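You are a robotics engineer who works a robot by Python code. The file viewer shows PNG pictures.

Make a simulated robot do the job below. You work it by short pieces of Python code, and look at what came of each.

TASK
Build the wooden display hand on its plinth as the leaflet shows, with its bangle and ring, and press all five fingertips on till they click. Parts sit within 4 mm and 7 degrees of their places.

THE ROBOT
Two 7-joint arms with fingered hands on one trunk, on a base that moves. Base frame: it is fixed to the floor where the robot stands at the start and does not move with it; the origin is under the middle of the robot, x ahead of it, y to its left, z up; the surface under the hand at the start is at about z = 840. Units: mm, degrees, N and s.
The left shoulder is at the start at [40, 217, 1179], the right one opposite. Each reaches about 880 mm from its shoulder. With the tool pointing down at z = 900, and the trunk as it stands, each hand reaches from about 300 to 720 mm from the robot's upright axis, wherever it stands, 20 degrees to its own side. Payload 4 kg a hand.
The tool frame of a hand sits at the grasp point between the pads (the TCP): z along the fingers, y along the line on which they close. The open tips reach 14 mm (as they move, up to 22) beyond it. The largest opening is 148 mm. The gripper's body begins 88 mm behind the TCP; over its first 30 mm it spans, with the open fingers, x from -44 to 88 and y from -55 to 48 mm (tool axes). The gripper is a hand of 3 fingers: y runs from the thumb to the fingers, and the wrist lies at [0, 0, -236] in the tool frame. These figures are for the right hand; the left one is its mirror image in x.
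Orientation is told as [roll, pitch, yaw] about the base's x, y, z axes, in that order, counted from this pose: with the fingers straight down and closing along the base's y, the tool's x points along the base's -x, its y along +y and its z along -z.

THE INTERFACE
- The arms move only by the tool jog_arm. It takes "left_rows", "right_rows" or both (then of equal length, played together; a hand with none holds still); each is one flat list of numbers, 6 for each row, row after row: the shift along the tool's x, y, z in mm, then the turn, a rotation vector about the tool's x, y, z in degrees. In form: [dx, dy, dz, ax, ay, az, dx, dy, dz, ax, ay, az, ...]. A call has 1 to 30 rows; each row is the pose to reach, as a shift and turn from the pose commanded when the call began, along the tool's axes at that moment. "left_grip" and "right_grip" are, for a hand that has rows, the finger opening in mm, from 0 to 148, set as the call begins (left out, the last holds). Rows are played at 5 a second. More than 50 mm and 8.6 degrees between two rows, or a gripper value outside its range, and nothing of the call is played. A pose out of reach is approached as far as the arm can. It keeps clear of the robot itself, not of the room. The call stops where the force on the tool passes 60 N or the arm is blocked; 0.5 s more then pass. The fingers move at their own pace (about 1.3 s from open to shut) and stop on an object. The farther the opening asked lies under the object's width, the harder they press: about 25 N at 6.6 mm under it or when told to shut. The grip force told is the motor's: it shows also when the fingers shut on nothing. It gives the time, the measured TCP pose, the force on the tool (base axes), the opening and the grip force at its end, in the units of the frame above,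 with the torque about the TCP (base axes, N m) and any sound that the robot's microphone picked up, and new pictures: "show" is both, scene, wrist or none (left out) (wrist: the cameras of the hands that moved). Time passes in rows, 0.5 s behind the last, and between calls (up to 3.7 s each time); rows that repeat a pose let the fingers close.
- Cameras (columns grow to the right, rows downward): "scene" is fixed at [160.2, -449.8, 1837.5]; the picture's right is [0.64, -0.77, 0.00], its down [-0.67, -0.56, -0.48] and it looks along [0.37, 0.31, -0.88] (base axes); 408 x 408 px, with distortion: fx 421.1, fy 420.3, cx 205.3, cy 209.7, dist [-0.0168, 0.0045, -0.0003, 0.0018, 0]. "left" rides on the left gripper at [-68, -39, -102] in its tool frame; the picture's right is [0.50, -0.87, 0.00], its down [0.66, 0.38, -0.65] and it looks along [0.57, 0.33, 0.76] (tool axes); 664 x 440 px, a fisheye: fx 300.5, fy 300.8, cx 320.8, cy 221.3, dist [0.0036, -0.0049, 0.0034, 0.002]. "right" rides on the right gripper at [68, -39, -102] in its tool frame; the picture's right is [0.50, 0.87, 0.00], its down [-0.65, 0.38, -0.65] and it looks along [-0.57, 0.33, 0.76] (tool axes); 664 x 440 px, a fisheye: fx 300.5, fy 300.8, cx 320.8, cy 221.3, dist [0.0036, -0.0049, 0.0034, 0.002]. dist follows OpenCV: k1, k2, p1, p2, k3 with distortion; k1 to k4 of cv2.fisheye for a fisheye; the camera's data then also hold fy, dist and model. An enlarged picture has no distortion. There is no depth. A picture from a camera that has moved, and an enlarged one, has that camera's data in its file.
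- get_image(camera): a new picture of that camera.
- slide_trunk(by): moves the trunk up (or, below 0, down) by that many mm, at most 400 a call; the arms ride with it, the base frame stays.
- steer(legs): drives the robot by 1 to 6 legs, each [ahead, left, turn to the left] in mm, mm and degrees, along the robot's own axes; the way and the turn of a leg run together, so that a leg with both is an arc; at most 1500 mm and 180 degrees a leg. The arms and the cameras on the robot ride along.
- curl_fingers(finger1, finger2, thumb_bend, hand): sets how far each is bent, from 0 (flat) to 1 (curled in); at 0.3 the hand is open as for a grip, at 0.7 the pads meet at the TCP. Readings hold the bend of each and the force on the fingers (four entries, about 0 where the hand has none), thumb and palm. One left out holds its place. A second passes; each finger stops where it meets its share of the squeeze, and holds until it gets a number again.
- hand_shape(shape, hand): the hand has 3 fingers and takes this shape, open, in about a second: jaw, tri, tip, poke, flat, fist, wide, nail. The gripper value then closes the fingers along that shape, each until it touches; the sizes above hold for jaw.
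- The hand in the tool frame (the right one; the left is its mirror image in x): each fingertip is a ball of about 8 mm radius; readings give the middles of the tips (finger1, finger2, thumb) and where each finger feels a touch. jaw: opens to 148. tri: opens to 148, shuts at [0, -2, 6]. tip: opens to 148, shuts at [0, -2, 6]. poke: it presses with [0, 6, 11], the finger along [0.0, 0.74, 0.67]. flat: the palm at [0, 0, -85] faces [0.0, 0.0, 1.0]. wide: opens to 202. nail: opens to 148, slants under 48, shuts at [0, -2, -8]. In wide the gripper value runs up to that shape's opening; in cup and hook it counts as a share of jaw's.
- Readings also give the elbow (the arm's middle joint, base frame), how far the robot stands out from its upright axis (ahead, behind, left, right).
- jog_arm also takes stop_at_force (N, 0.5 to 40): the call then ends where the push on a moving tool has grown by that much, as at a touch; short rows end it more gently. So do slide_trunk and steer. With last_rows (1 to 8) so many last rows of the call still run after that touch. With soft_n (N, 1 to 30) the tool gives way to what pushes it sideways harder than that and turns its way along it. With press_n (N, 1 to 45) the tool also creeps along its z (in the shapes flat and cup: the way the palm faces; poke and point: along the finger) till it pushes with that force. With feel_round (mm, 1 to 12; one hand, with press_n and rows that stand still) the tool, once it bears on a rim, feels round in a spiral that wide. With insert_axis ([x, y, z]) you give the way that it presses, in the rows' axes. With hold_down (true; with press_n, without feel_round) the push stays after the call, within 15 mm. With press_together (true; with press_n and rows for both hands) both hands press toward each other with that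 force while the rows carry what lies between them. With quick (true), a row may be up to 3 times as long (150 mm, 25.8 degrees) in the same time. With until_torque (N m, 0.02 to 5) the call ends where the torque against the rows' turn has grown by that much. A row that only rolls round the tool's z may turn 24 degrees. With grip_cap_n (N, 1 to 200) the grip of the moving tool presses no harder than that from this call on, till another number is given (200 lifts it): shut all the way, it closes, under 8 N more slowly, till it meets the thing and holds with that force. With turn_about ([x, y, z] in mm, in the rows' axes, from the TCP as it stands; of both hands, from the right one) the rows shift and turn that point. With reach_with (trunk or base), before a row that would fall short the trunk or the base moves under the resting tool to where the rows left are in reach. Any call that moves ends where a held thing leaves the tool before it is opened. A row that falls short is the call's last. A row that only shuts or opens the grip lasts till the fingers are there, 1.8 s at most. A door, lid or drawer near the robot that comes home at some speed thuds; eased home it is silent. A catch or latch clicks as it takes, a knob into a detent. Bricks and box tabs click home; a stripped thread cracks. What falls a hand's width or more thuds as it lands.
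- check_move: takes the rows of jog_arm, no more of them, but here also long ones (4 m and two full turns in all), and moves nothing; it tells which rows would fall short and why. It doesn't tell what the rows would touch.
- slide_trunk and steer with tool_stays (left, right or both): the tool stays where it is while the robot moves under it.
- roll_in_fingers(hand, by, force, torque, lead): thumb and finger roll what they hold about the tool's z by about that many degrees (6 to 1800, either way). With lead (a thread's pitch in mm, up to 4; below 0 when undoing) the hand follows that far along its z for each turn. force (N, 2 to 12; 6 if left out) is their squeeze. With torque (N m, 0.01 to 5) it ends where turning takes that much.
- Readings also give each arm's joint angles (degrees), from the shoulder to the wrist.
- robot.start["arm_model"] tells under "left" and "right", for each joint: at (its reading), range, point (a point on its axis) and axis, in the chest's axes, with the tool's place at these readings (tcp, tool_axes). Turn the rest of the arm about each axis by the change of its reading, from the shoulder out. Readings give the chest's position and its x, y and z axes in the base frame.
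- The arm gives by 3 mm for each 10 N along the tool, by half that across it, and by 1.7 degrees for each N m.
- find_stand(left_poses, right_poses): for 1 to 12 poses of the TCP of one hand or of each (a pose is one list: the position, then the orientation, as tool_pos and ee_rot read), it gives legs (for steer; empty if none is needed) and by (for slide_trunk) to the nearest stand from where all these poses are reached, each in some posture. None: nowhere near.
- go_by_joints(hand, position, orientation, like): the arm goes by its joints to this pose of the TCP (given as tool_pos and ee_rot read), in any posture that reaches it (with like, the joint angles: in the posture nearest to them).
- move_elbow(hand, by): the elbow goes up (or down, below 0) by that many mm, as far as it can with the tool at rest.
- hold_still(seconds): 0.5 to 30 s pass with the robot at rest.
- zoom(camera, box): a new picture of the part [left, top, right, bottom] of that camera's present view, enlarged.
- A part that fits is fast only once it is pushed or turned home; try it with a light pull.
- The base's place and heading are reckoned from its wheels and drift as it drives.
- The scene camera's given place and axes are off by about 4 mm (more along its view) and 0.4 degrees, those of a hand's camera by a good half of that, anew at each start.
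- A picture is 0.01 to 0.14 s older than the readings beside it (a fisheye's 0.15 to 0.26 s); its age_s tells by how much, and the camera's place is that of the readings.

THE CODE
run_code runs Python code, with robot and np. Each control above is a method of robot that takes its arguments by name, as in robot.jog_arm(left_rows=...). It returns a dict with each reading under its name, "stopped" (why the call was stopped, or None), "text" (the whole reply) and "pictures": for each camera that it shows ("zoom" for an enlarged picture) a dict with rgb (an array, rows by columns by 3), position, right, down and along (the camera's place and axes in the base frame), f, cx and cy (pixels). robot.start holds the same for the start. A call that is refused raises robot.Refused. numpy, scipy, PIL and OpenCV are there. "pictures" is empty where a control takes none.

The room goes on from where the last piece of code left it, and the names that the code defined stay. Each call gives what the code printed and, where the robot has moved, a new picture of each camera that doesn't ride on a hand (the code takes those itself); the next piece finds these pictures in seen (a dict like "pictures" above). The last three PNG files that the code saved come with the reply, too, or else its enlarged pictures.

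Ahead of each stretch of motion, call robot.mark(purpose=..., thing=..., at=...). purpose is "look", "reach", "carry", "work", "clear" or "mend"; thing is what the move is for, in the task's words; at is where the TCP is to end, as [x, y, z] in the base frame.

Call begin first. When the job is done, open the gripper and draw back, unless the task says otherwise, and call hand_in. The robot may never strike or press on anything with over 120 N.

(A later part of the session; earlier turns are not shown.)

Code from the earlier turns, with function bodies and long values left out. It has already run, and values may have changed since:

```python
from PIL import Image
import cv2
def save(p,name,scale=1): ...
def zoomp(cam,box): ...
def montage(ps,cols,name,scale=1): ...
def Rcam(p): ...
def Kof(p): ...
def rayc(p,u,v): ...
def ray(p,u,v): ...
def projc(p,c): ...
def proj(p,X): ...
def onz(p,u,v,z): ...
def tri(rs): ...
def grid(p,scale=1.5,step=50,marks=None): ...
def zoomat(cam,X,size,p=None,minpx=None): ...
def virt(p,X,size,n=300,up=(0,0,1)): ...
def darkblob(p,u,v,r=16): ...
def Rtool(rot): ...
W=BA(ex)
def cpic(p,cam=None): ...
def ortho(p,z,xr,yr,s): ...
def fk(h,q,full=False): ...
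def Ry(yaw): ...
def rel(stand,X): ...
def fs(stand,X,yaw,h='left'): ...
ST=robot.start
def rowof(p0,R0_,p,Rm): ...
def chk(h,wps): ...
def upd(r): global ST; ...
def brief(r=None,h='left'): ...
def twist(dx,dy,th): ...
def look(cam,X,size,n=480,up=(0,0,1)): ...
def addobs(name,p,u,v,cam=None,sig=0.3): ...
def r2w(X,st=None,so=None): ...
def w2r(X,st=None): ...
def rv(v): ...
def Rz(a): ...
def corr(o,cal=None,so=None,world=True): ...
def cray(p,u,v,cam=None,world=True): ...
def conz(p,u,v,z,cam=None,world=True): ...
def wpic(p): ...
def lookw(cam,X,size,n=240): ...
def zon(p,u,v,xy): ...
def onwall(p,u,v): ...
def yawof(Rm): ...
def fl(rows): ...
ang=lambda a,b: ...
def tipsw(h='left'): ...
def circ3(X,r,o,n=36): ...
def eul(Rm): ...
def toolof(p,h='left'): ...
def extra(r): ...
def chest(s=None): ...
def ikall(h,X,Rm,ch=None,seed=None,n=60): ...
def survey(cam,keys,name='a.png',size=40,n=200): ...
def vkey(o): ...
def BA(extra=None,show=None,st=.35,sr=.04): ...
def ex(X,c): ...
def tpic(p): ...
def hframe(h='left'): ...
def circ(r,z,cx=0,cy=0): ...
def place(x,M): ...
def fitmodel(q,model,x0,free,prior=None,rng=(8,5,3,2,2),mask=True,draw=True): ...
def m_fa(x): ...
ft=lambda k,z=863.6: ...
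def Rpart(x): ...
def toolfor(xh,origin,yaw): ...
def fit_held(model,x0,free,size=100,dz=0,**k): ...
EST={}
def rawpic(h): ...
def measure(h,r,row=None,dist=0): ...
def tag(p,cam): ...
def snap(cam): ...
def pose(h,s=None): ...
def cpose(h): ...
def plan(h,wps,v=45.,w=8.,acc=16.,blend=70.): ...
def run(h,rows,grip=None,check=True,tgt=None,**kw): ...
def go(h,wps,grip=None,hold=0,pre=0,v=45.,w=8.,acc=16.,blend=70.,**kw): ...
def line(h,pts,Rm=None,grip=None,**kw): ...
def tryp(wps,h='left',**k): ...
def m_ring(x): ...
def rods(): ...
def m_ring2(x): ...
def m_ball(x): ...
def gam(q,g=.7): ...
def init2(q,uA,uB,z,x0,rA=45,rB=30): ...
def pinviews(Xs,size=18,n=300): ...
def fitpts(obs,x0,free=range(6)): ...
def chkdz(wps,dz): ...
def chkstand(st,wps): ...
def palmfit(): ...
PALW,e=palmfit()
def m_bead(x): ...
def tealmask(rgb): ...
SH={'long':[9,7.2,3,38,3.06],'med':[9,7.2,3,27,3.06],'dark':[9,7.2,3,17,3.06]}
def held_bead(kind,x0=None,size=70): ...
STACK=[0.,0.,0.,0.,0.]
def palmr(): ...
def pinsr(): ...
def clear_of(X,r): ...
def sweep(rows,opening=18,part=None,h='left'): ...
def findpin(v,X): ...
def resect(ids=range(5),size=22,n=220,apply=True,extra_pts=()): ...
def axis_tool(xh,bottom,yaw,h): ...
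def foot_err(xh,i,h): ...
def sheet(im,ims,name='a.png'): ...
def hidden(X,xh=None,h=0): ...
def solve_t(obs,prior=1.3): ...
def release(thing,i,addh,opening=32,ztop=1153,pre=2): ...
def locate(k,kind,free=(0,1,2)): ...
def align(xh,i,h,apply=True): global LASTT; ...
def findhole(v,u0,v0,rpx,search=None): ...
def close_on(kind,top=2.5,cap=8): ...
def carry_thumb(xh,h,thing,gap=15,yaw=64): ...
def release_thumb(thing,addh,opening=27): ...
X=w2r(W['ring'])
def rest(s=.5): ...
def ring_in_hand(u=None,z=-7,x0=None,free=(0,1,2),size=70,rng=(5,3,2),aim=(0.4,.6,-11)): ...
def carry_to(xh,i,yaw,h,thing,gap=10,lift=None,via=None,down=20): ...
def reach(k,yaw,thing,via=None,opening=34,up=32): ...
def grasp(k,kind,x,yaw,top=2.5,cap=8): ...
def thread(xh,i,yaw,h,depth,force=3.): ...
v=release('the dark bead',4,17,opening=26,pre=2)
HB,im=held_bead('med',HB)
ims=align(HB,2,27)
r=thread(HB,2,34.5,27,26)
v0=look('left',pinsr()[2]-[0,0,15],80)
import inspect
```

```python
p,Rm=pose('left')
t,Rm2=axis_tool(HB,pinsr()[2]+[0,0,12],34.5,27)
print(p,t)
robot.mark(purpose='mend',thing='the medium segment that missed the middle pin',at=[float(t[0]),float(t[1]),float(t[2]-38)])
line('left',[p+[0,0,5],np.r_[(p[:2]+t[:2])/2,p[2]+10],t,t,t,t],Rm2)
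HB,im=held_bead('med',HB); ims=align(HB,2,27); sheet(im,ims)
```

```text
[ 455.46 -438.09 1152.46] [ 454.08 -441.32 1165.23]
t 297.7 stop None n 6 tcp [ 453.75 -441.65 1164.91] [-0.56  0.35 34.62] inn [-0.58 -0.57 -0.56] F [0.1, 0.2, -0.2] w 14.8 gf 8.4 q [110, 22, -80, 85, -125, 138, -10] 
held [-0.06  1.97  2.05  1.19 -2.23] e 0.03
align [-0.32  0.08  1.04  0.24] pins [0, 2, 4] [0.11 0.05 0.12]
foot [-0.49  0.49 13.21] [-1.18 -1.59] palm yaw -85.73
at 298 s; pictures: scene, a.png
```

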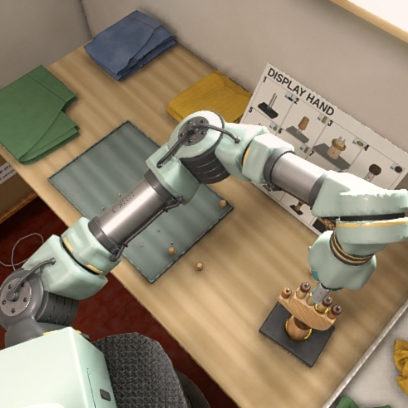

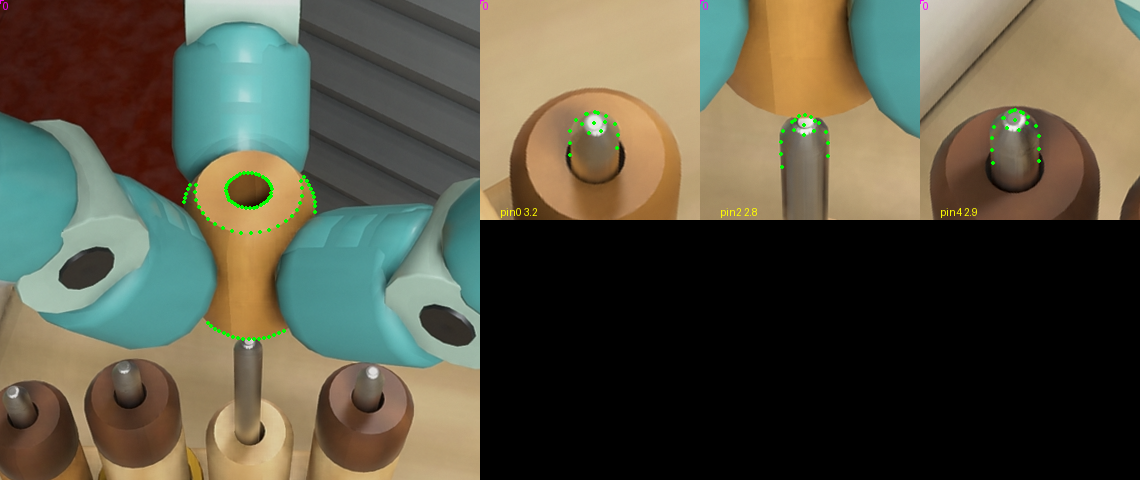

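```python
r=thread(HB,2,34.6,27,26)
print(foot_err(HB,2,27))
rest(.5)
v=look('left',pinsr()[2]-[0,0,15],90);Image.fromarray(v['rgb']).save('a.png')
```

```text
t 300.8 stop None n 11 tcp [ 454.86 -441.36 1126.32] [-1.19  1.89 34.58] inn [ 1.01  0.01 -1.08] F [-0.2, 0.3, 0.7] w 13.0 gf 7.7 q [104, 24, -78, 90, -126, 134, -5] 
(array([  0.55,   0.09, -26.46]), array([-0.27, -0.19]))
at 301 s; pictures: scene, a.png
```

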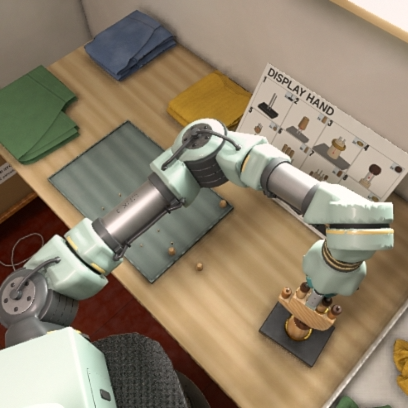

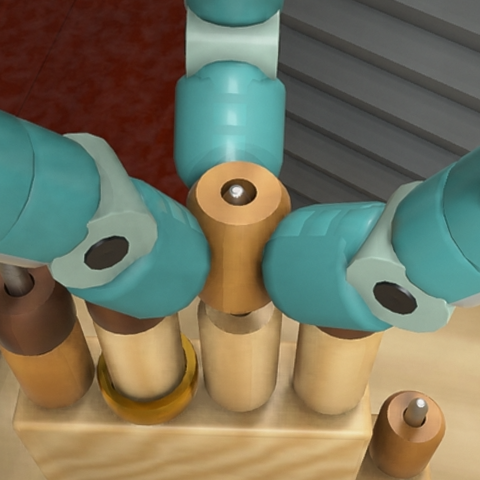

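```python
v=release('the medium segment',2,27,opening=26,pre=3,ztop=1156)
v2=look('left',pinsr()[2]-[0,0,25],130)
montage([v['rgb'],v2['rgb']],2,'a.png') if False else Image.fromarray(np.c_['1',v['rgb'],v2['rgb']] if False else np.concatenate([v['rgb'],v2['rgb']],1)).save('a.png')
print(STACK)
```

```text
t 303.7 stop None n 7 tcp [ 454.8  -440.89 1155.12] [-0.02  0.03 34.57] inn [-0.52  1.15 -1.94] F [-0.1, -0.2, -0.1] w 27.0 gf 0.0 q [109, 22, -80, 86, -124, 136, -9] 
[27.0, 55.0, 65.0, 55.0, 44.0]
at 304 s; pictures: scene, a.png
```

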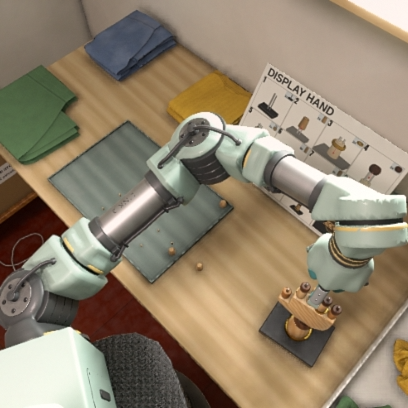

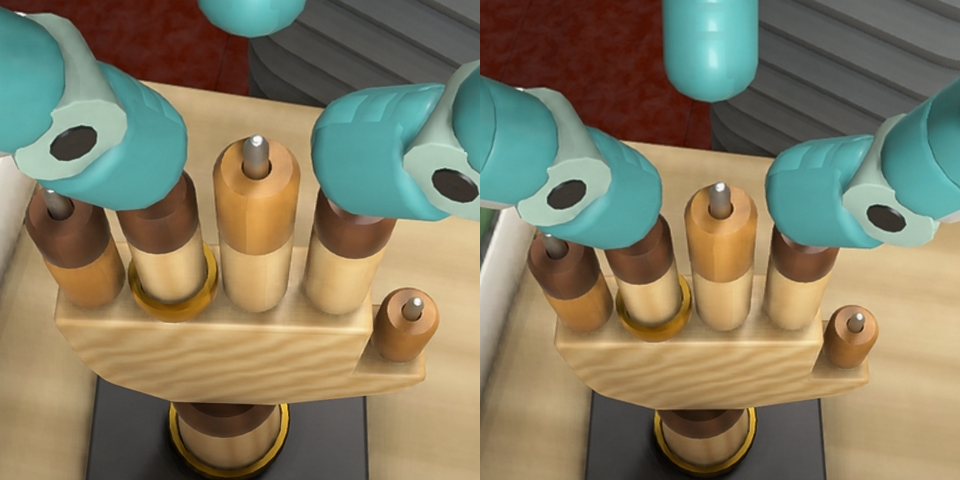

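```python
snap('scene')
ims=[]
for k in ['cap1','cap2','cap3','cap4','cap5']:
    v=look('scene',np.array(W[k])+[4,-8,-10],70,300); ims.append(v['rgb'])
ims.append(np.zeros_like(ims[0]))
Image.fromarray(np.concatenate([np.concatenate(ims[:3],1),np.concatenate(ims[3:],1)],0)).save('a.png')
z=robot.zoom(camera='scene',box=[235,55,408,228])['pictures']['zoom']
Image.fromarray(z['rgb']).resize((900,900),Image.LANCZOS).save('b.png')
import os;print([f for f in os.listdir('.') if f.endswith('png')], os.getcwd())
print({k:np.round(v,1) for k,v in W.items()})
```

```text
['leaf.png', 'a.png', 'c.png', 'b.png'] /workdir/runs/start0
{'bangle': array([476.5, 234.4, 860.2]), 'cap1': array([659.2,  16.8, 863.6]), 'cap2': array([ 608.3, -115.4,  869.6]), 'cap3': array([ 417.8, -103. ,  869.6]), 'cap4': array([ 432.9, -182. ,  863.5]), 'cap5': array([ 604.8, -404.7,  863.6]), 'dark1': array([694.1, 103.2, 857.6]), 'dark2': array([ 554.7, -187.1,  857.6]), 'dark3': array([ 404.9, -302. ,  857.5]), 'long1': array([677.7, -44.9, 878.6]), 'long3': array([ 477.3, -249.8,  878.6]), 'med1': array([530.7,  80.5, 873.8]), 'med2': array([540. , -73.7, 873.8]), 'med3': array([350.8,  61.1, 873.7]), 'p0_0': array([586.6,  77.9, 930.1]), 'p0_3': array([ 581. ,    9.1, 1003.8]), 'p0_4': array([579.1, -12.8, 992.7]), 'ring': array([363.4, 155.5, 855.4]), 'rodA': array([ 458.9, -446.7,  984.5]), 'rodB': array([ 460.3, -465.2,  978.4]), 'long2': array([ 683.9, -199.7,  878.6]), 'ballA': array([661.9, 401.3, 869.2]), 'ballB': array([677.8, 410.4, 869.3]), 'faA': array([885.4, 318.3, 910.7]), 'faB': array([872.2, 305.3, 910.7]), 'p0_1': array([ 584.6,   52.9, 1003.8]), 'p0_2': array([ 582.8,   31. , 1013.7]), 'pin0': array([ 455.8, -396.7, 1044.1]), 'pin1': array([ 457.6, -421.6, 1117.8]), 'pin2': array([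 459.1, -443.6, 1127.9]), 'pin3': array([ 460.6, -465.5, 1118.1]), 'pin4': array([ 462.1, -487.4, 1106.8])}
at 304 s; pictures: a.png, b.png
```

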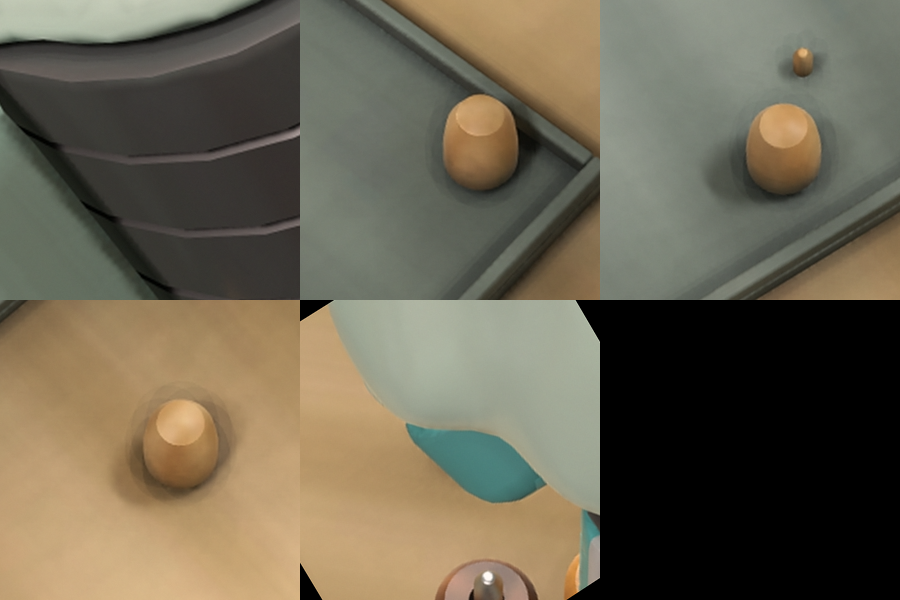

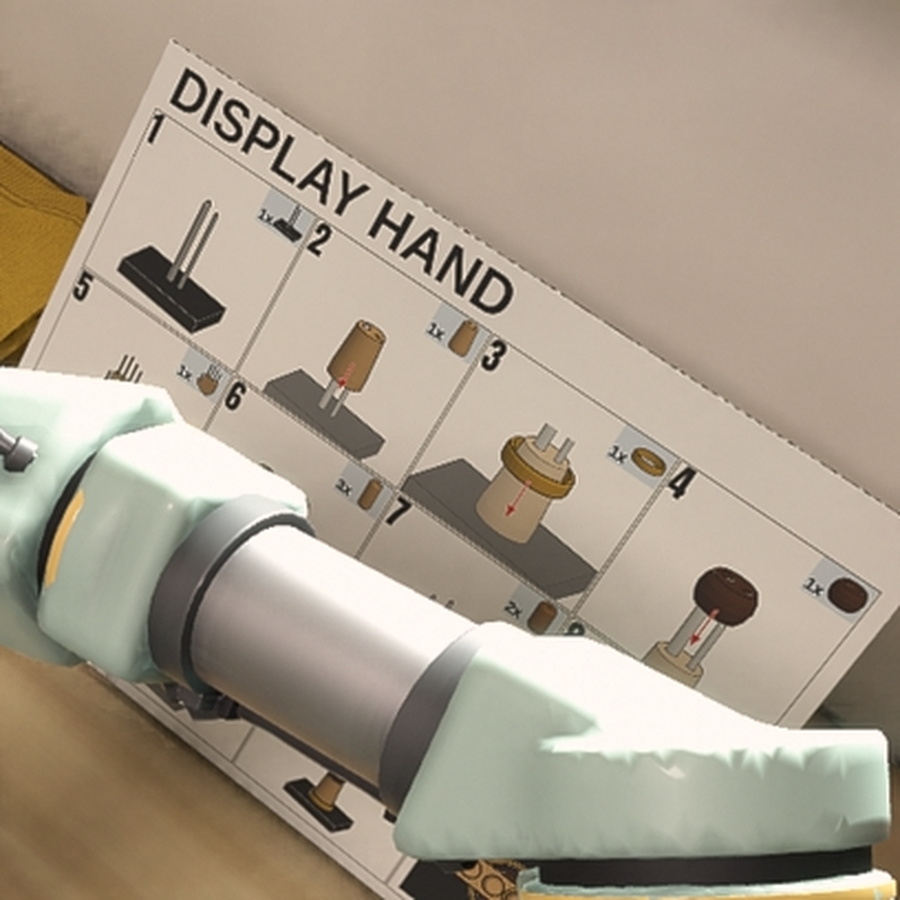

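View /workdir/runs/start0/leaf.png

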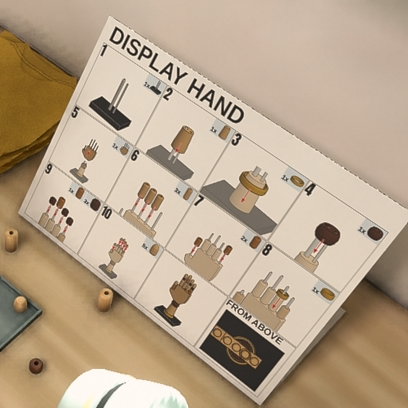

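```python
print(SH)
ZC=np.array([0,.14,.28,.45,.62,.8,1.])
def m_cap(x):
    h=x[6];rs=x[7:14]
    return [circ(r_,-h*z) for r_,z in zip(rs,ZC)],[circ(rs[0],0)]
C0=np.r_[22.5,5.6,6.9,7.9,8.7,9.0,8.6,7.2]
ims=[]
for k in ['cap2','cap3','cap4']:
    v=look('scene',np.array(W[k])+[4,-8,-10],50,400); q=wpic(v)
    x=np.r_[W[k],0,0,0,C0]
    u=proj(q,np.array(W[k])-[0,0,10]);print(k,u)
    x,e,m=fitmodel(q,m_cap,x,[0,1],rng=(25,15,8,5,3),mask=False)
    x,e,m=fitmodel(q,m_cap,x,[0,1,6,7,8,9,10,11,12,13],prior=lambda x:(x[6:]-C0)*1.0,rng=(8,5,3,2),mask=False)
    print(k,x,e);ims.append(grid(q,1,480,m))
Image.fromarray(np.concatenate(ims,1)).save('a.png')
```

```text
{'long': [9, 7.2, 3, 38, 3.06], 'med': [9, 7.2, 3, 27, 3.06], 'dark': [9, 7.2, 3, 17, 3.06]}
cap2 [259.61 174.59]
cap2 [ 608.04 -115.19  869.6     0.      0.      0.     20.39    5.59    7.03    8.16    8.58    9.      8.98    8.52] 0.19542424698150007
cap3 [262.62 187.61]
cap3 [ 417.79 -102.9   869.64    0.      0.      0.     24.87    5.63    7.25    8.34    8.72    8.85    8.77    6.8 ] 0.24785481946691362
cap4 [256.78 178.03]
cap4 [ 432.99 -181.97  863.51    0.      0.      0.     25.14    5.66    7.27    8.3     8.66    8.82    8.73    6.95] 0.2338809480989943
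at 304 s; pictures: a.png
```

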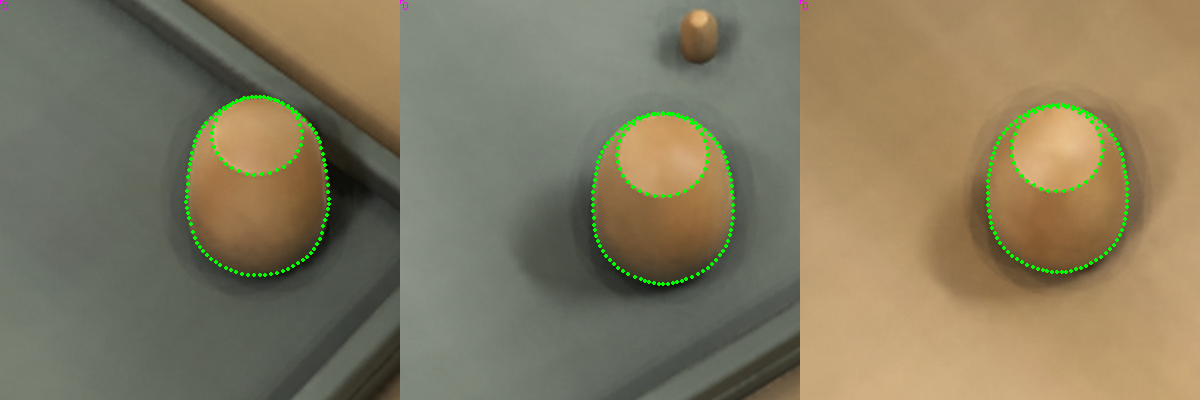

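```python
reach('cap4',34,'the fingertip cap for the middle finger',opening=34,up=30)
rest(.5)
X=w2r(W['cap4']);v=look('left',X-[0,0,10],50);q=cpic(v)
C1=np.r_[22.5,5.6,7.15,8.2,8.7,8.9,8.8,7.3]
x=np.r_[X,0,0,0,C1]
x,e,m=fitmodel(q,m_cap,x,[0,1],rng=(35,25,15,8,5,3))
print(x[:3]-X,e)
x,e,m=fitmodel(q,m_cap,x,[0,1,6,7,8,9,10,11,12,13],prior=lambda x:(x[6:]-C1)*1.0,rng=(8,5,3,2))
print(x,e)
Image.fromarray(np.concatenate([v['rgb'],grid(q,1,480,m)],1)).save('a.png')
```

```text
sweep (np.float64(16.6), (1, 8)) 12
t 307.4 stop None n 14 tcp [ 429.28 -179.23  893.86] [-0.23  0.   34.09] inn [ 1.63 -1.35  0.42] F [0.0, -0.5, -0.1] w 35.2 gf 0.0 q [72, 68, -79, 134, -135, 109, 4] 
[ 0.14 -0.23  0.  ] 0.773751245425834
[ 427.95 -178.3   863.51    0.      0.      0.     24.95    5.58    7.39    8.3     8.64    8.71    8.73    6.47] 0.23618023244966624
at 308 s; pictures: scene, a.png
```

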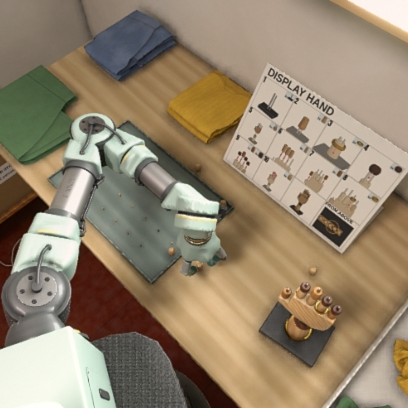

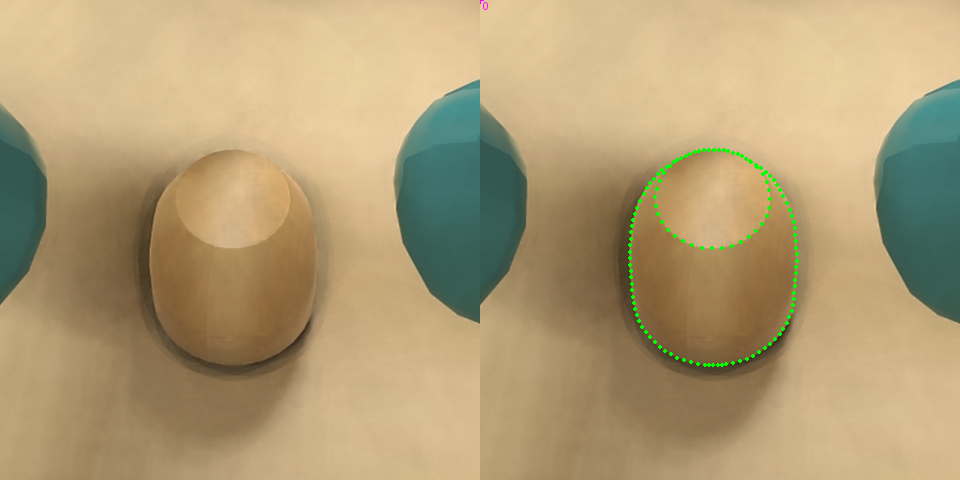

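```python
def m_cap(x):
    r_,rt,c1,h,c2,rb,r1=x[6:13]
    return [circ(rt,0),circ(r1,-c1),circ(r_,-h+c2),circ(rb,-h)],[circ(rt,0)]
v=look('left',X-[0,0,10],34,600);q=cpic(v)
ims=[]
for c1,c2 in [(5,1.5),(7,3),(9,5)]:
    C1=np.r_[8.7,5.6,c1,22.5,c2,7.8,8.5]
    x=np.r_[427.95,-178.3,863.5,0,0,0,C1]
    x,e,m=fitmodel(q,m_cap,x,[0,1,6,7,8,10,11,12],prior=lambda x:(x[6:]-C1)*.3,rng=(10,8,5,3,2,2))
    print(x,e)
a=np.asarray(v['rgb']).astype(np.float32).mean(2);g=cv2.GaussianBlur(a,(0,0),2.0);lap=np.hypot(cv2.Sobel(g,cv2.CV_32F,1,0),cv2.Sobel(g,cv2.CV_32F,0,1))
lap=np.clip(lap*25,0,255).astype(np.uint8)
Image.fromarray(np.concatenate([grid(q,1,600,m),np.dstack([lap]*3)],1)).save('a.png')
snap('scene');z=robot.zoom(camera='scene',box=[250,165,318,233])['pictures']['zoom']
Image.fromarray(z['rgb']).resize((816,816),Image.LANCZOS).save('b.png')
```

```text
[ 427.93 -178.31  863.5     0.      0.      0.      8.83    5.57    5.84   22.5     2.82    7.63    8.27] 0.27121555478610393
[ 427.93 -178.31  863.5     0.      0.      0.      8.83    5.57    5.85   22.5     2.82    7.62    8.27] 0.264629042726
[ 427.93 -178.31  863.5     0.      0.      0.      8.84    5.57    5.89   22.5     2.83    7.63    8.28] 0.26911160115368316
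at 308 s; pictures: a.png, b.png
```

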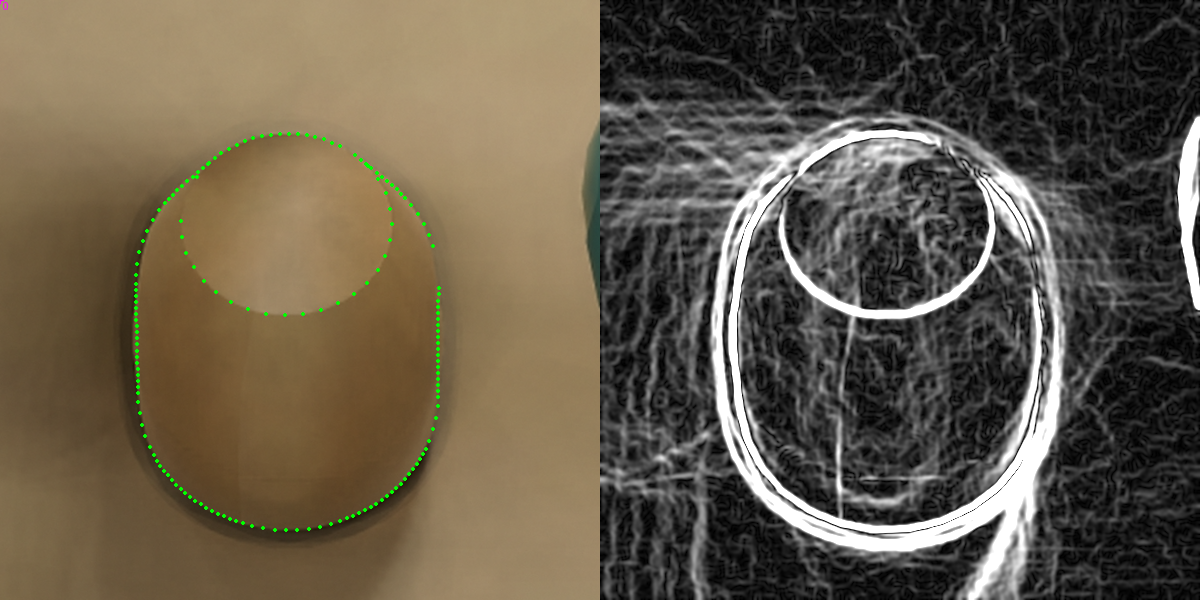

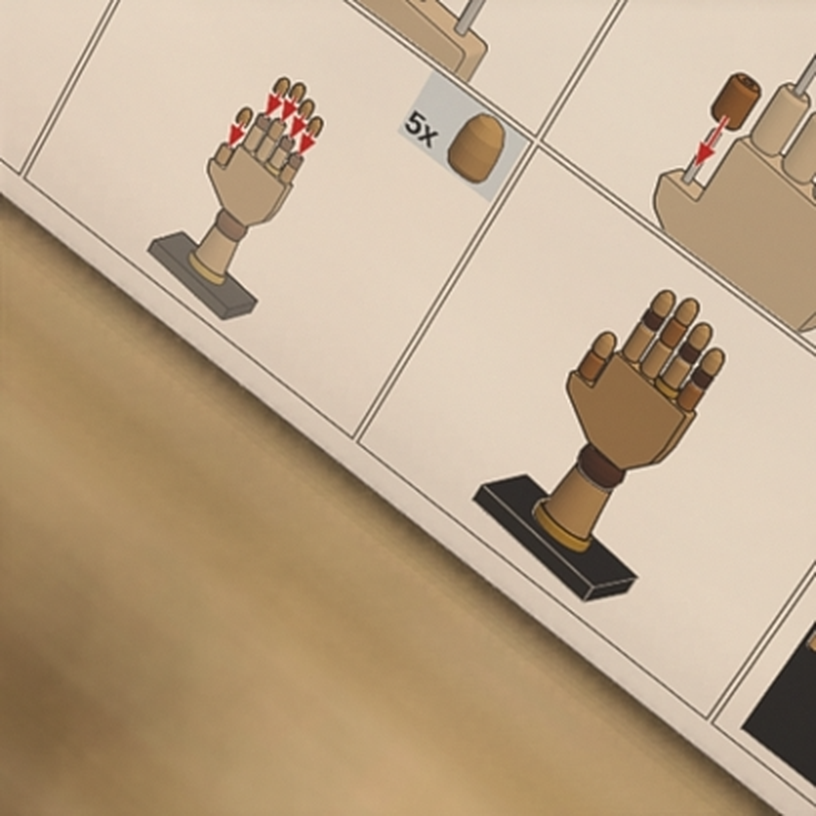

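```python
CS=np.r_[8.83,5.57,5.85,22.5,2.82,7.63,8.27];CH=22.5
def locate_cap(k):
    X=w2r(W[k]);v=look('left',X-[0,0,10],60);q=cpic(v);best=None
    for d in [(0,0),(3,0),(-3,0),(0,3),(0,-3)]:
        x,e,m=fitmodel(q,m_cap,np.r_[X[0]+d[0],X[1]+d[1],X[2],0,0,0,CS],[0,1],rng=(20,12,8,5,3))
        if best is None or e<best[1]:best=(x,e,m)
    x,e,m=best;x3,e3,_=fitmodel(q,m_cap,x,[0,1,2],rng=(3,2))
    print('located',x[:3],x[:3]-X,'e %.2f'%e,'free z',x3[:3]-X,'e %.2f'%e3);return x,e,grid(q,1,480,m)
def tipcentre():
    T=np.array(ST['left_fingertips'],float)*[-1,1,-1];A=np.c_[2*T[:,:2],np.ones(3)];s=np.linalg.solve(A,(T[:,:2]**2).sum(1))
    return np.r_[s[:2],T[:,2].mean(),np.sqrt(s[2]+s[0]**2+s[1]**2)]
def held_cap(x0,size=60):
    p,H=hframe();q=tpic(look('left',p-[0,0,7],size));best=None
    for d in [(0,0),(1.5,0),(-1.5,0),(0,1.5),(0,-1.5)]:
        x=np.array(x0);x[:2]+=d
        x,e,m=fitmodel(q,m_cap,x,[0,1],rng=(10,6,4))
        x,e,m=fitmodel(q,m_cap,x,[0,1,2,3,4],prior=lambda x:np.r_[(x[2]-x0[2])*.5,(x[3:5]-x0[3:5])*.1],rng=(4,3,2))
        if best is None or e<best[1]:best=(x,e,m)
    x,e,m=best;print('held',x[:5],'e %.2f'%e,'tips',tipcentre());return x,grid(q,1,480,m)
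def offset_cap(top):
    p,H=hframe();q=tpic(look('left',p-[0,0,7],60));best=None
    for d in [(0,0),(2,0),(-2,0),(0,2),(0,-2)]:
        y,e,m=fitmodel(q,m_cap,np.r_[.4+d[0],.6+d[1],top,0,0,0,CS],[0,1],rng=(15,10,6,4))
        y,e,m=fitmodel(q,m_cap,y,[0,1,2],rng=(4,3,2))
        if best is None or e<best[1]:best=(y,e,m)
    y,e,m=best;print('cap in hand frame',y[:3],'e %.2f'%e);return y,e,grid(q,1,480,m)
def down_cap(k,x,yaw,top=3.7):
    c=x[:2]-Rz(yaw)[:2,:2]@[.4,.6];zt=x[2]-top
    go('left',[([c[0],c[1],zt+15],yaw),([c[0],c[1],zt],yaw)],v=14,acc=8,blend=8,hold=3,grip=29)
    return offset_cap(top)
def close_cap(y,top=3.7,cap=20):
    p,H=hframe();d=np.array([y[0]-.4,y[1]-.6,(y[2]-top)*.6]);assert np.linalg.norm(d)<4.5
    if np.linalg.norm(d[:2])<.7 and abs(d[2])<1.2:d*=0
    r=line('left',[p+H@d]*5,grip=0,grip_cap_n=cap);print(r['left_fingertips'],r['left_finger forces'])
    return held_cap(np.r_[0,.8,y[2]-d[2],0,0,0,CS])
x,e,im0=locate_cap('cap4')
y,e,im=down_cap('cap4',x,34)
Image.fromarray(np.concatenate([im0,im],1)).save('a.png')
```

```text
located [ 427.96 -178.28  863.51] [ 0.08 -0.21  0.  ] e 0.24 free z [-0.02 -0.22 -0.17] e 0.25
t 309.4 stop None n 7 tcp [ 427.97 -178.33  859.28] [-0.23  0.04 34.09] inn [ 0.01  1.37 -1.06] F [0.0, 0.4, 0.7] w 29.2 gf 0.0 q [67, 68, -81, 132, -138, 104, 5] 
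cap in hand frame [-0.55  1.18  3.39] e 0.48
at 309 s; pictures: scene, a.png
```

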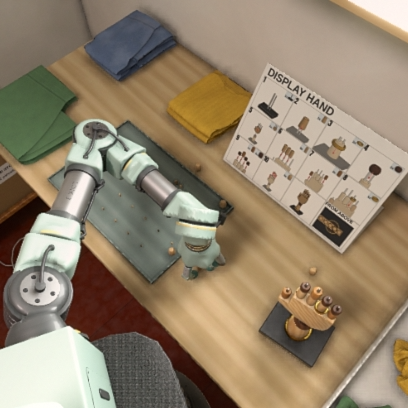

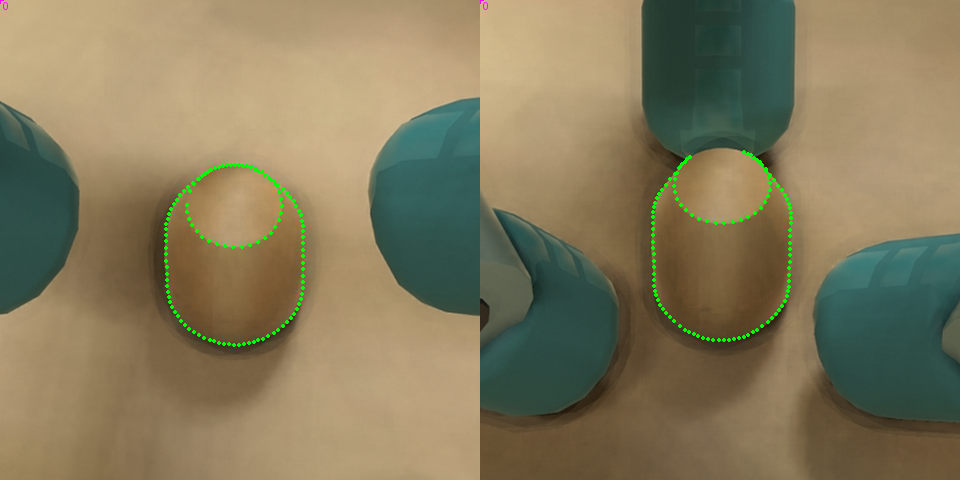

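```python
HC,im=close_cap(y)
print(ST['text'])
Image.fromarray(im).resize((720,720)).save('a.png')
```

```text
t 310.7 stop None n 5 tcp [ 427.16 -178.39  859.08] [-0.2   0.04 34.07] inn [ 0.71 -0.02 -0.04] F [-0.1, -0.7, 0.0] w 14.2 gf 20.3 q [67, 67, -81, 132, -138, 105, 6] 
[[-11.1, 5.5, 4.1], [10.9, 5.8, 4.8], [-0.1, -14.0, 5.1]] [16.6, 16.9, 0.0, 0.0, 17.3, 0.1]
held [ 1.   -0.68  3.72  0.38  2.69] e 0.32 tips [ 0.01 -1.1  -4.67 12.9 ]
t: 310.7
left_tool_pos: [427.7, -178.1, 858.4]
left_ee_rot: [-0.2, 0.1, 34.2]
left_force: [-0.1, -0.7, 0.0]
left_mean force: [0.02, -0.06, 0.66]
left_torque: [0.04, 0.01, -0.02]
left_gripper_width: 14.2
left_grip_force: 20.3
left_shape: jaw
left_bend: [0.68, 0.68, 0.66]
left_finger forces: [16.6, 16.9, 0.0, 0.0, 17.3, 0.1]
left_fingertips: [[-11.1, 5.5, 4.1], [10.9, 5.8, 4.8], [-0.1, -14.0, 5.1]]
left_touch: [[-7.6, 3.6, 5.8], [6.2, 3.9, 6.3], [-0.4, -9.2, 6.3]]
left_joint angles: [66.9, 67.4, -81.0, 132.3, -138.0, 104.7, 5.6]
left_elbow: [416.5, 103.6, 1118.0]
right_tool_pos: [104.1, -785.7, 1079.3]
right_ee_rot: [0.2, 0.1, -29.8]
right_force: [-0.4, -0.1, 0.9]
right_mean force: [0.1, 0.23, 0.12]
right_torque: [-0.02, 0.02, 0.02]
right_gripper_width: 147.8
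right_grip_force: 0.0
right_shape: jaw
right_bend: [0.3, 0.3, 0.3]
right_finger forces: [0.1, 0.0, 0.0, 0.0, 0.0, 0.0]
right_fingertips: [[70.4, 40.5, 6.1], [-70.7, 41.2, 5.9], [-0.4, -81.6, 5.6]]
right_joint angles: [-12.5, 130.7, 8.7, 118.9, -78.5, 78.6, 97.2]
right_elbow: [-160.7, -756.5, 1409.7]
left joints allow a turn about the tool's z of: [190.0, -190.0]
trunk travel left (down, up): [-352.0, 153.0]
robot x, y, heading: [-21.8, -271.9, -29.6]
stands out: [447.0, 276.0, 609.0, 571.0]
chest position: [-19.5, -272.5, 1180.7]
chest axes: [[0.8682, -0.4962, -0.0031], [0.4962, 0.8682, 0.0], [0.0027, -0.0015, 1.0]]
at 311 s; pictures: scene, a.png
```

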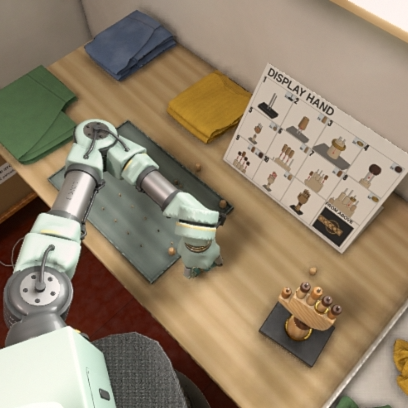

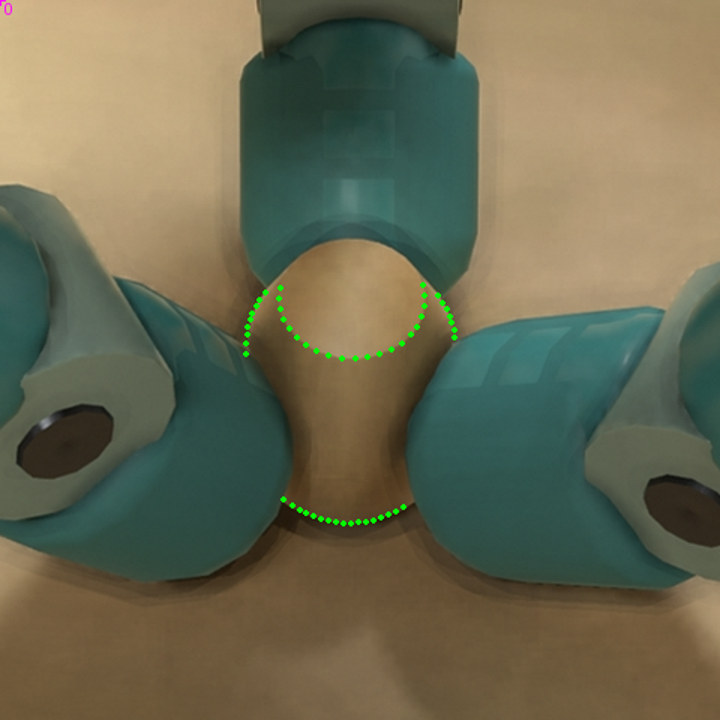

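```python
def calm(x,f=.5):
    """same foot, tilt shrunk"""
    ft=place(x,np.array([[0,0,-CH]]))[0];y=x.copy();y[3:5]*=f;y[:3]+=ft-place(y,np.array([[0,0,-CH]]))[0];return y
carry_to(calm(HC),2,34.5,CH,'the fingertip cap onto the middle finger',gap=14,down=10)
HC,im=held_cap(HC); ims=align(HC,2,CH); sheet(im,ims)
```

```text
sweep (np.float64(14.0), (13, 14)) 14
t 315.0 stop None n 17 tcp [ 452.73 -440.56 1160.64] [ 0.2  -1.41 34.08] inn [ 0.09 -1.31  0.11] F [0.0, 0.0, 0.3] w 14.3 gf 20.0 q [110, 21, -81, 86, -126, 138, -10] 
held [ 1.08 -0.54  3.87 -0.55  3.14] e 0.21 tips [ 0.01 -1.1  -4.67 12.9 ]
align [-0.73 -1.41 -0.2   0.07] pins [0, 2] [0.04 0.01]
foot [-0.66 -2.68 14.05] [1.24 1.26] palm yaw -85.66
at 315 s; pictures: scene, a.png
```

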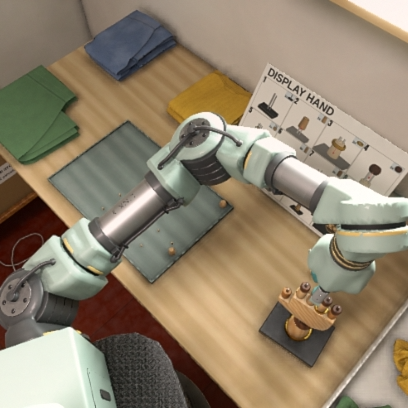

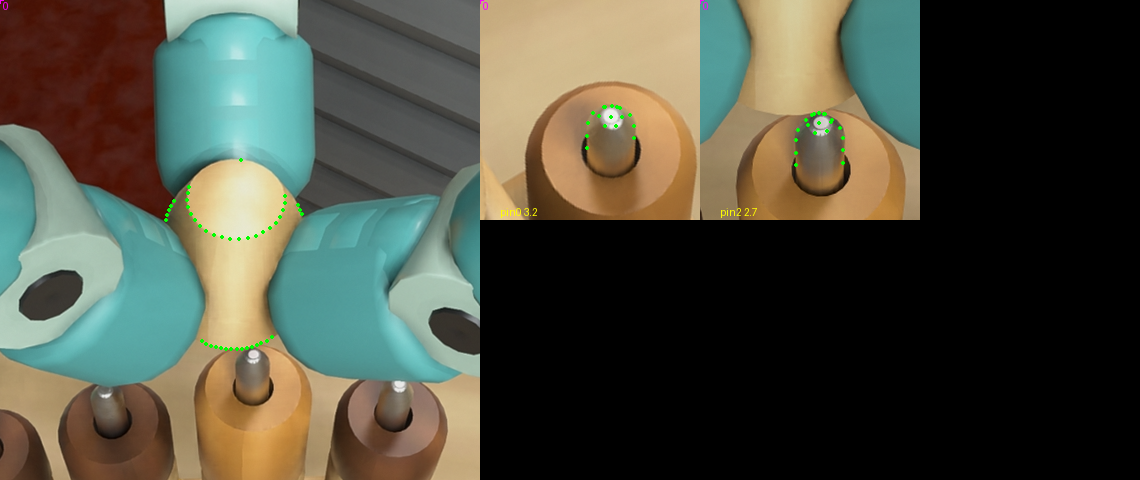

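```python
rest(.5)
print(pose('left')[0])
HC,im=held_cap(HC); ims=align(HC,2,CH); sheet(im,ims)
```

```text
[ 452.29 -441.56 1160.51]
held [ 1.29 -0.61  4.12 -0.55  3.33] e 0.21 tips [ 0.01 -1.1  -4.67 12.9 ]
align [ 1.29 -4.01 -0.49  0.05] pins [2] [0.01]
foot [ 1.08 -6.25 13.89] [1.41 1.36] palm yaw -85.61
at 315 s; pictures: scene, a.png
```

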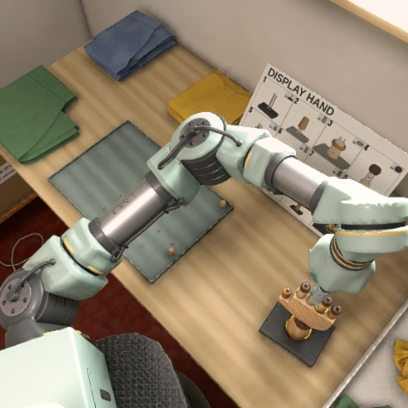

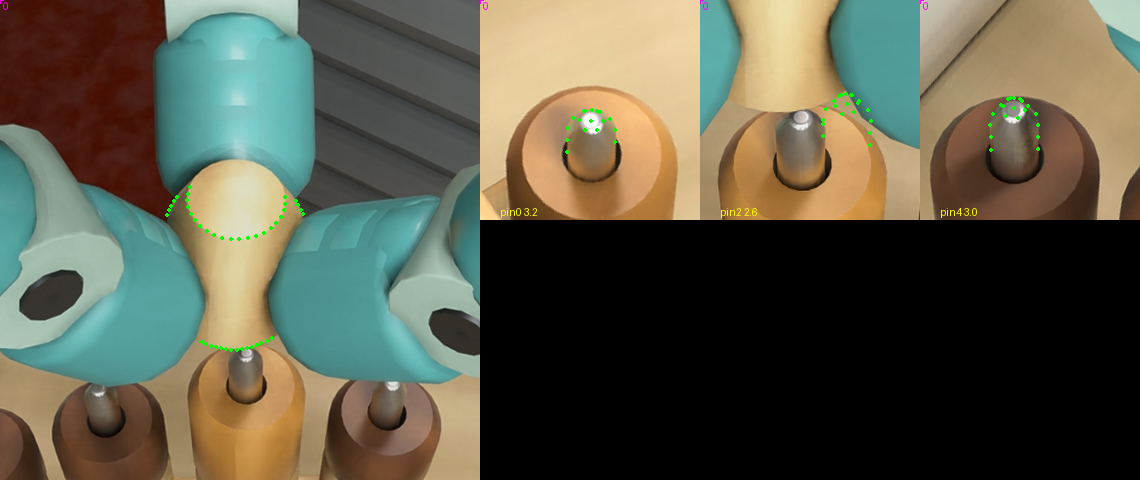

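```python
EST['left']['p']-=LASTT[:3];PALW[5]-=LASTT[3];snap('left')
src=inspect.getsource(findpin).replace('def findpin(v,X):','def findpin(v,X,win=.24):').replace("*.24)","*win)").replace("sc/=S[:,4].sum();","sc/=S[:,4].sum();yy,xx=np.mgrid[-R_:R_+1,-R_:R_+1];sc-=.5*(xx**2+yy**2)/50.**2;")
exec(src)
print(np.round(pose('left')[0],2))
ims=align(HC,2,CH); sheet(im,ims)
```

```text
[ 452.29 -441.56 1160.51]
align [ 0.01  0.58  0.2  -0.16] pins [0, 2, 4] [0.26 0.1  0.24]
foot [-0.25 -1.67 14.58] [1.41 1.36] palm yaw -85.82
at 315 s; pictures: a.png
```

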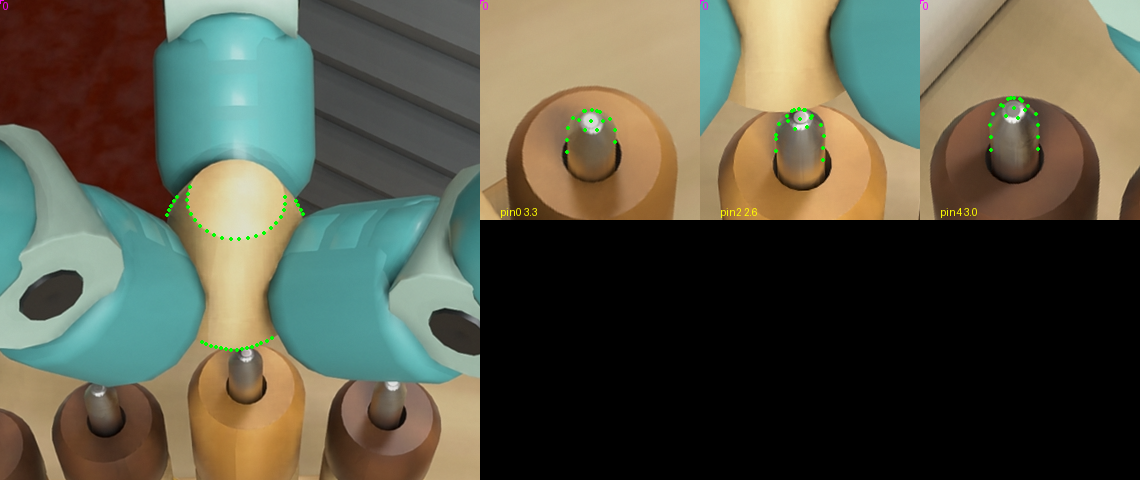

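```python
HC=calm(HC,.8)
r=thread(HC,2,34.3,CH,10.5)
print(foot_err(HC,2,CH)); print(r['text'][:300])
rest(.5);print(ST['left_mean force'],foot_err(HC,2,CH))
v=look('left',pinsr()[2]-[0,0,3],60);Image.fromarray(v['rgb']).resize((720,720)).save('a.png')
```

```text
t 317.6 stop stopped in row 8 (left hand): the force on the tool changed by as much as was asked; the commanded pose now lies on the row's line, as far along as the tool got n 8 tcp [ 452.77 -439.49 1141.64] [ 0.38 -2.88 34.37] inn [0. 0. 0.] F [-0.2, 0.2, -3.2] w 14.3 gf 20.2 q [109, 21, -82, 88, -127, 137, -8] {'stopped in row 8 (left hand)': "the force on the tool changed by as much as was asked; the commanded pose now lies on the row's line, as far along as the tool got"}
(array([ 0.59,  0.14, -4.48]), array([-0.22, -0.07]))
t: 317.6
left_tool_pos: [451.8, -439.2, 1141.5]
left_ee_rot: [0.5, -2.8, 34.4]
left_force: [-0.2, 0.2, -3.2]
left_torque: [0.01, 0.01, -0.01]
left_gripper_width: 14.3
left_grip_force: 20.2
left_shape: jaw
left_bend: [0.68, 0.68, 0.66]
left_finger forces: [16.5, 16.6, 0.0, 0.0, 18.4, 0.0]
left_finger
[-0.41, -0.46, -1.79] (array([ 0.48, -0.24, -4.57]), array([-0.15, -0.05]))
at 318 s; pictures: scene, a.png
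```

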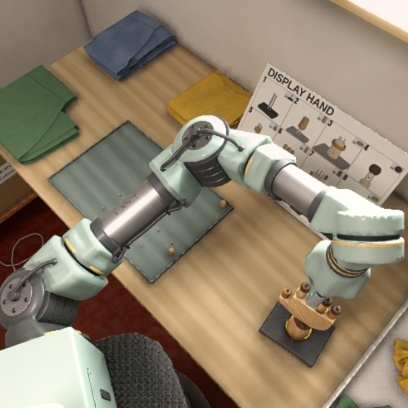

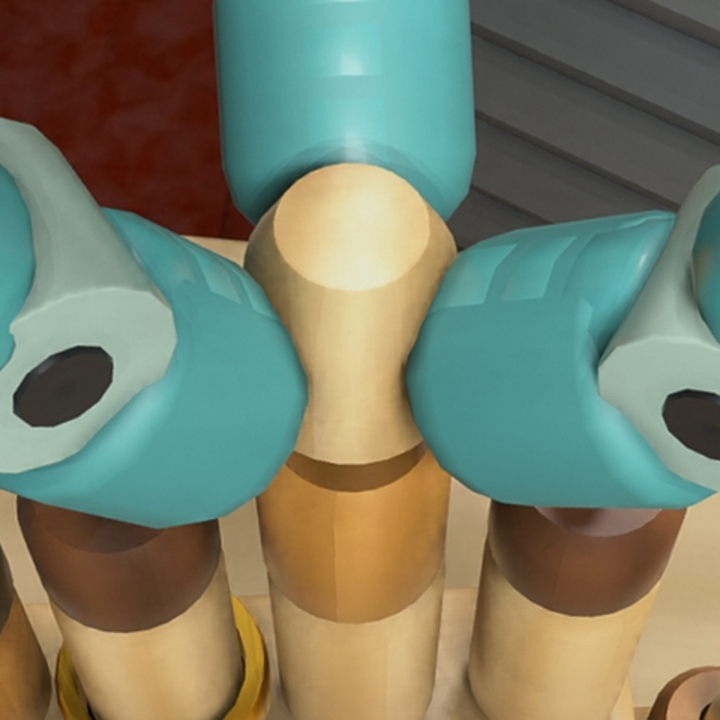

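```python
def press_cap(thing,i,n=20,rows=6):
    p,Rm=cpose('left');robot.mark(purpose='work',thing='press '+thing+' home till it clicks',at=[float(p[0]),float(p[1]),float(p[2]-5)])
    ax=Rm.T@[0,0,-1]
    r=run('left',np.zeros((rows,6)),press_n=n,insert_axis=[float(a) for a in ax])
    print(r['text'].split('left_tool_pos')[0],[l for l in r['text'].split('\n') if 'sound' in l or 'click' in l or 'heard' in l],r.get('left_mean force'),foot_err(HC,i,CH));return r
r=press_cap('the middle fingertip',2)
print(r['text'])
v=look('left',pinsr()[2]-[0,0,3],60);Image.fromarray(v['rgb']).resize((720,720)).save('a.png')
```

```text
t 319.8 stop None n 6 tcp [ 450.98 -439.44 1133.6 ] [-0.05 -2.86 34.5 ] inn [0. 0. 0.] F [1.6, 1.7, 19.2] w 15.6 gf 20.1 q [108, 22, -81, 89, -127, 136, -7] {'heard': 'snap'}
t: 319.8
 ['heard: snap'] [0.57, 0.76, 11.33] (array([ -1.13,   0.07, -12.51]), array([-0.44,  0.29]))
t: 319.8
left_tool_pos: [450.9, -439.7, 1133.5]
left_ee_rot: [-0.1, -2.8, 34.4]
left_force: [1.6, 1.7, 19.2]
left_mean force: [0.57, 0.76, 11.33]
left_torque: [0.04, -0.01, 0.02]
left_gripper_width: 15.6
left_grip_force: 20.1
left_shape: jaw
left_bend: [0.68, 0.68, 0.65]
left_finger forces: [24.1, 20.7, 0.0, 0.0, 22.4, 0.0]
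left_fingertips: [[-11.1, 5.5, 4.1], [9.9, 6.2, 5.7], [0.3, -14.3, 4.1]]
left_touch: [[-8.6, 4.3, 6.9], [6.2, 4.1, 5.9], [-0.2, -8.4, 4.9]]
left_joint angles: [107.5, 21.6, -81.1, 89.2, -126.9, 136.3, -6.6]
left_elbow: [459.9, -175.3, 1293.8]
right_tool_pos: [103.4, -784.8, 1079.1]
right_ee_rot: [0.2, 0.1, -29.6]
right_force: [0.0, -0.8, 0.2]
right_mean force: [0.04, 0.05, 0.13]
right_torque: [0.01, -0.03, 0.0]
right_gripper_width: 147.8
right_grip_force: 0.1
right_shape: jaw
right_bend: [0.3, 0.3, 0.3]
right_finger forces: [0.1, 0.0, 0.0, 0.0, 0.0, 0.0]
right_fingertips: [[70.4, 40.5, 6.1], [-70.7, 41.2, 5.9], [-0.4, -81.6, 5.6]]
right_joint angles: [-12.5, 130.8, 8.8, 118.8, -78.5, 78.7, 97.2]
right_elbow: [-158.9, -755.3, 1410.1]
left joints allow a turn about the tool's z of: [170.0, -200.0]
trunk travel left (down, up): [-352.0, 154.0]
robot x, y, heading: [-21.8, -271.9, -29.5]
stands out: [584.0, 276.0, 391.0, 572.0]
chest position: [-20.9, -274.3, 1179.7]
chest axes: [[0.8682, -0.4962, -0.0019], [0.4962, 0.8682, 0.0013], [0.0011, -0.0021, 1.0]]
heard: snap
at 320 s; pictures: scene, a.png
```

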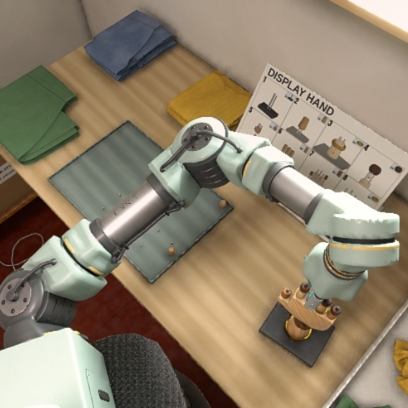

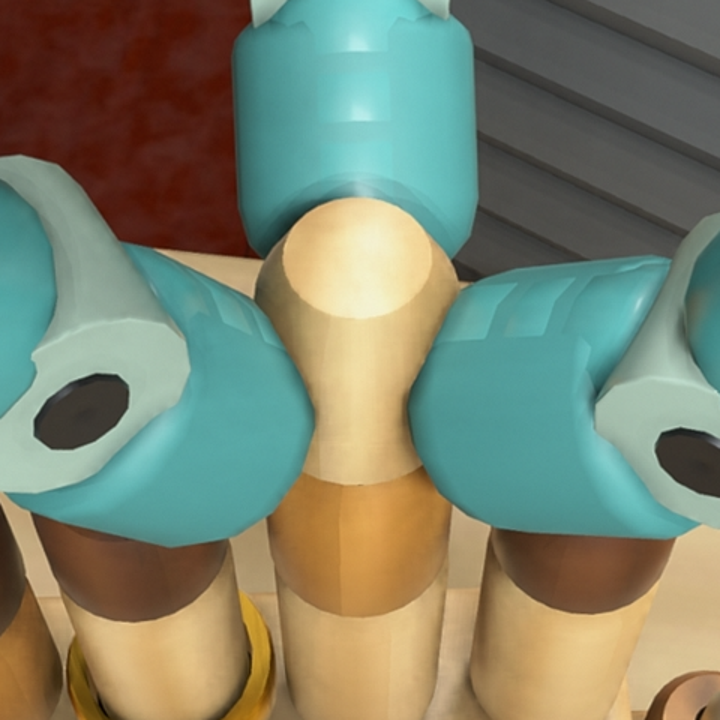

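```python
r=upd(robot.hold_still(seconds=.5));measure('left',r);print(r['left_mean force'],pose('left')[0],extra(r),foot_err(HC,2,CH))
v0=look('left',pinsr()[2]-[0,0,45],150)
Image.fromarray(v0['rgb']).resize((720,720)).save('a.png')
```

```text
[0.99, 1.51, 20.1] [ 451.2  -439.55 1133.63] {} (array([ -0.92,  -0.03, -12.49]), array([-0.4 ,  0.27]))
at 320 s; pictures: scene, a.png
```

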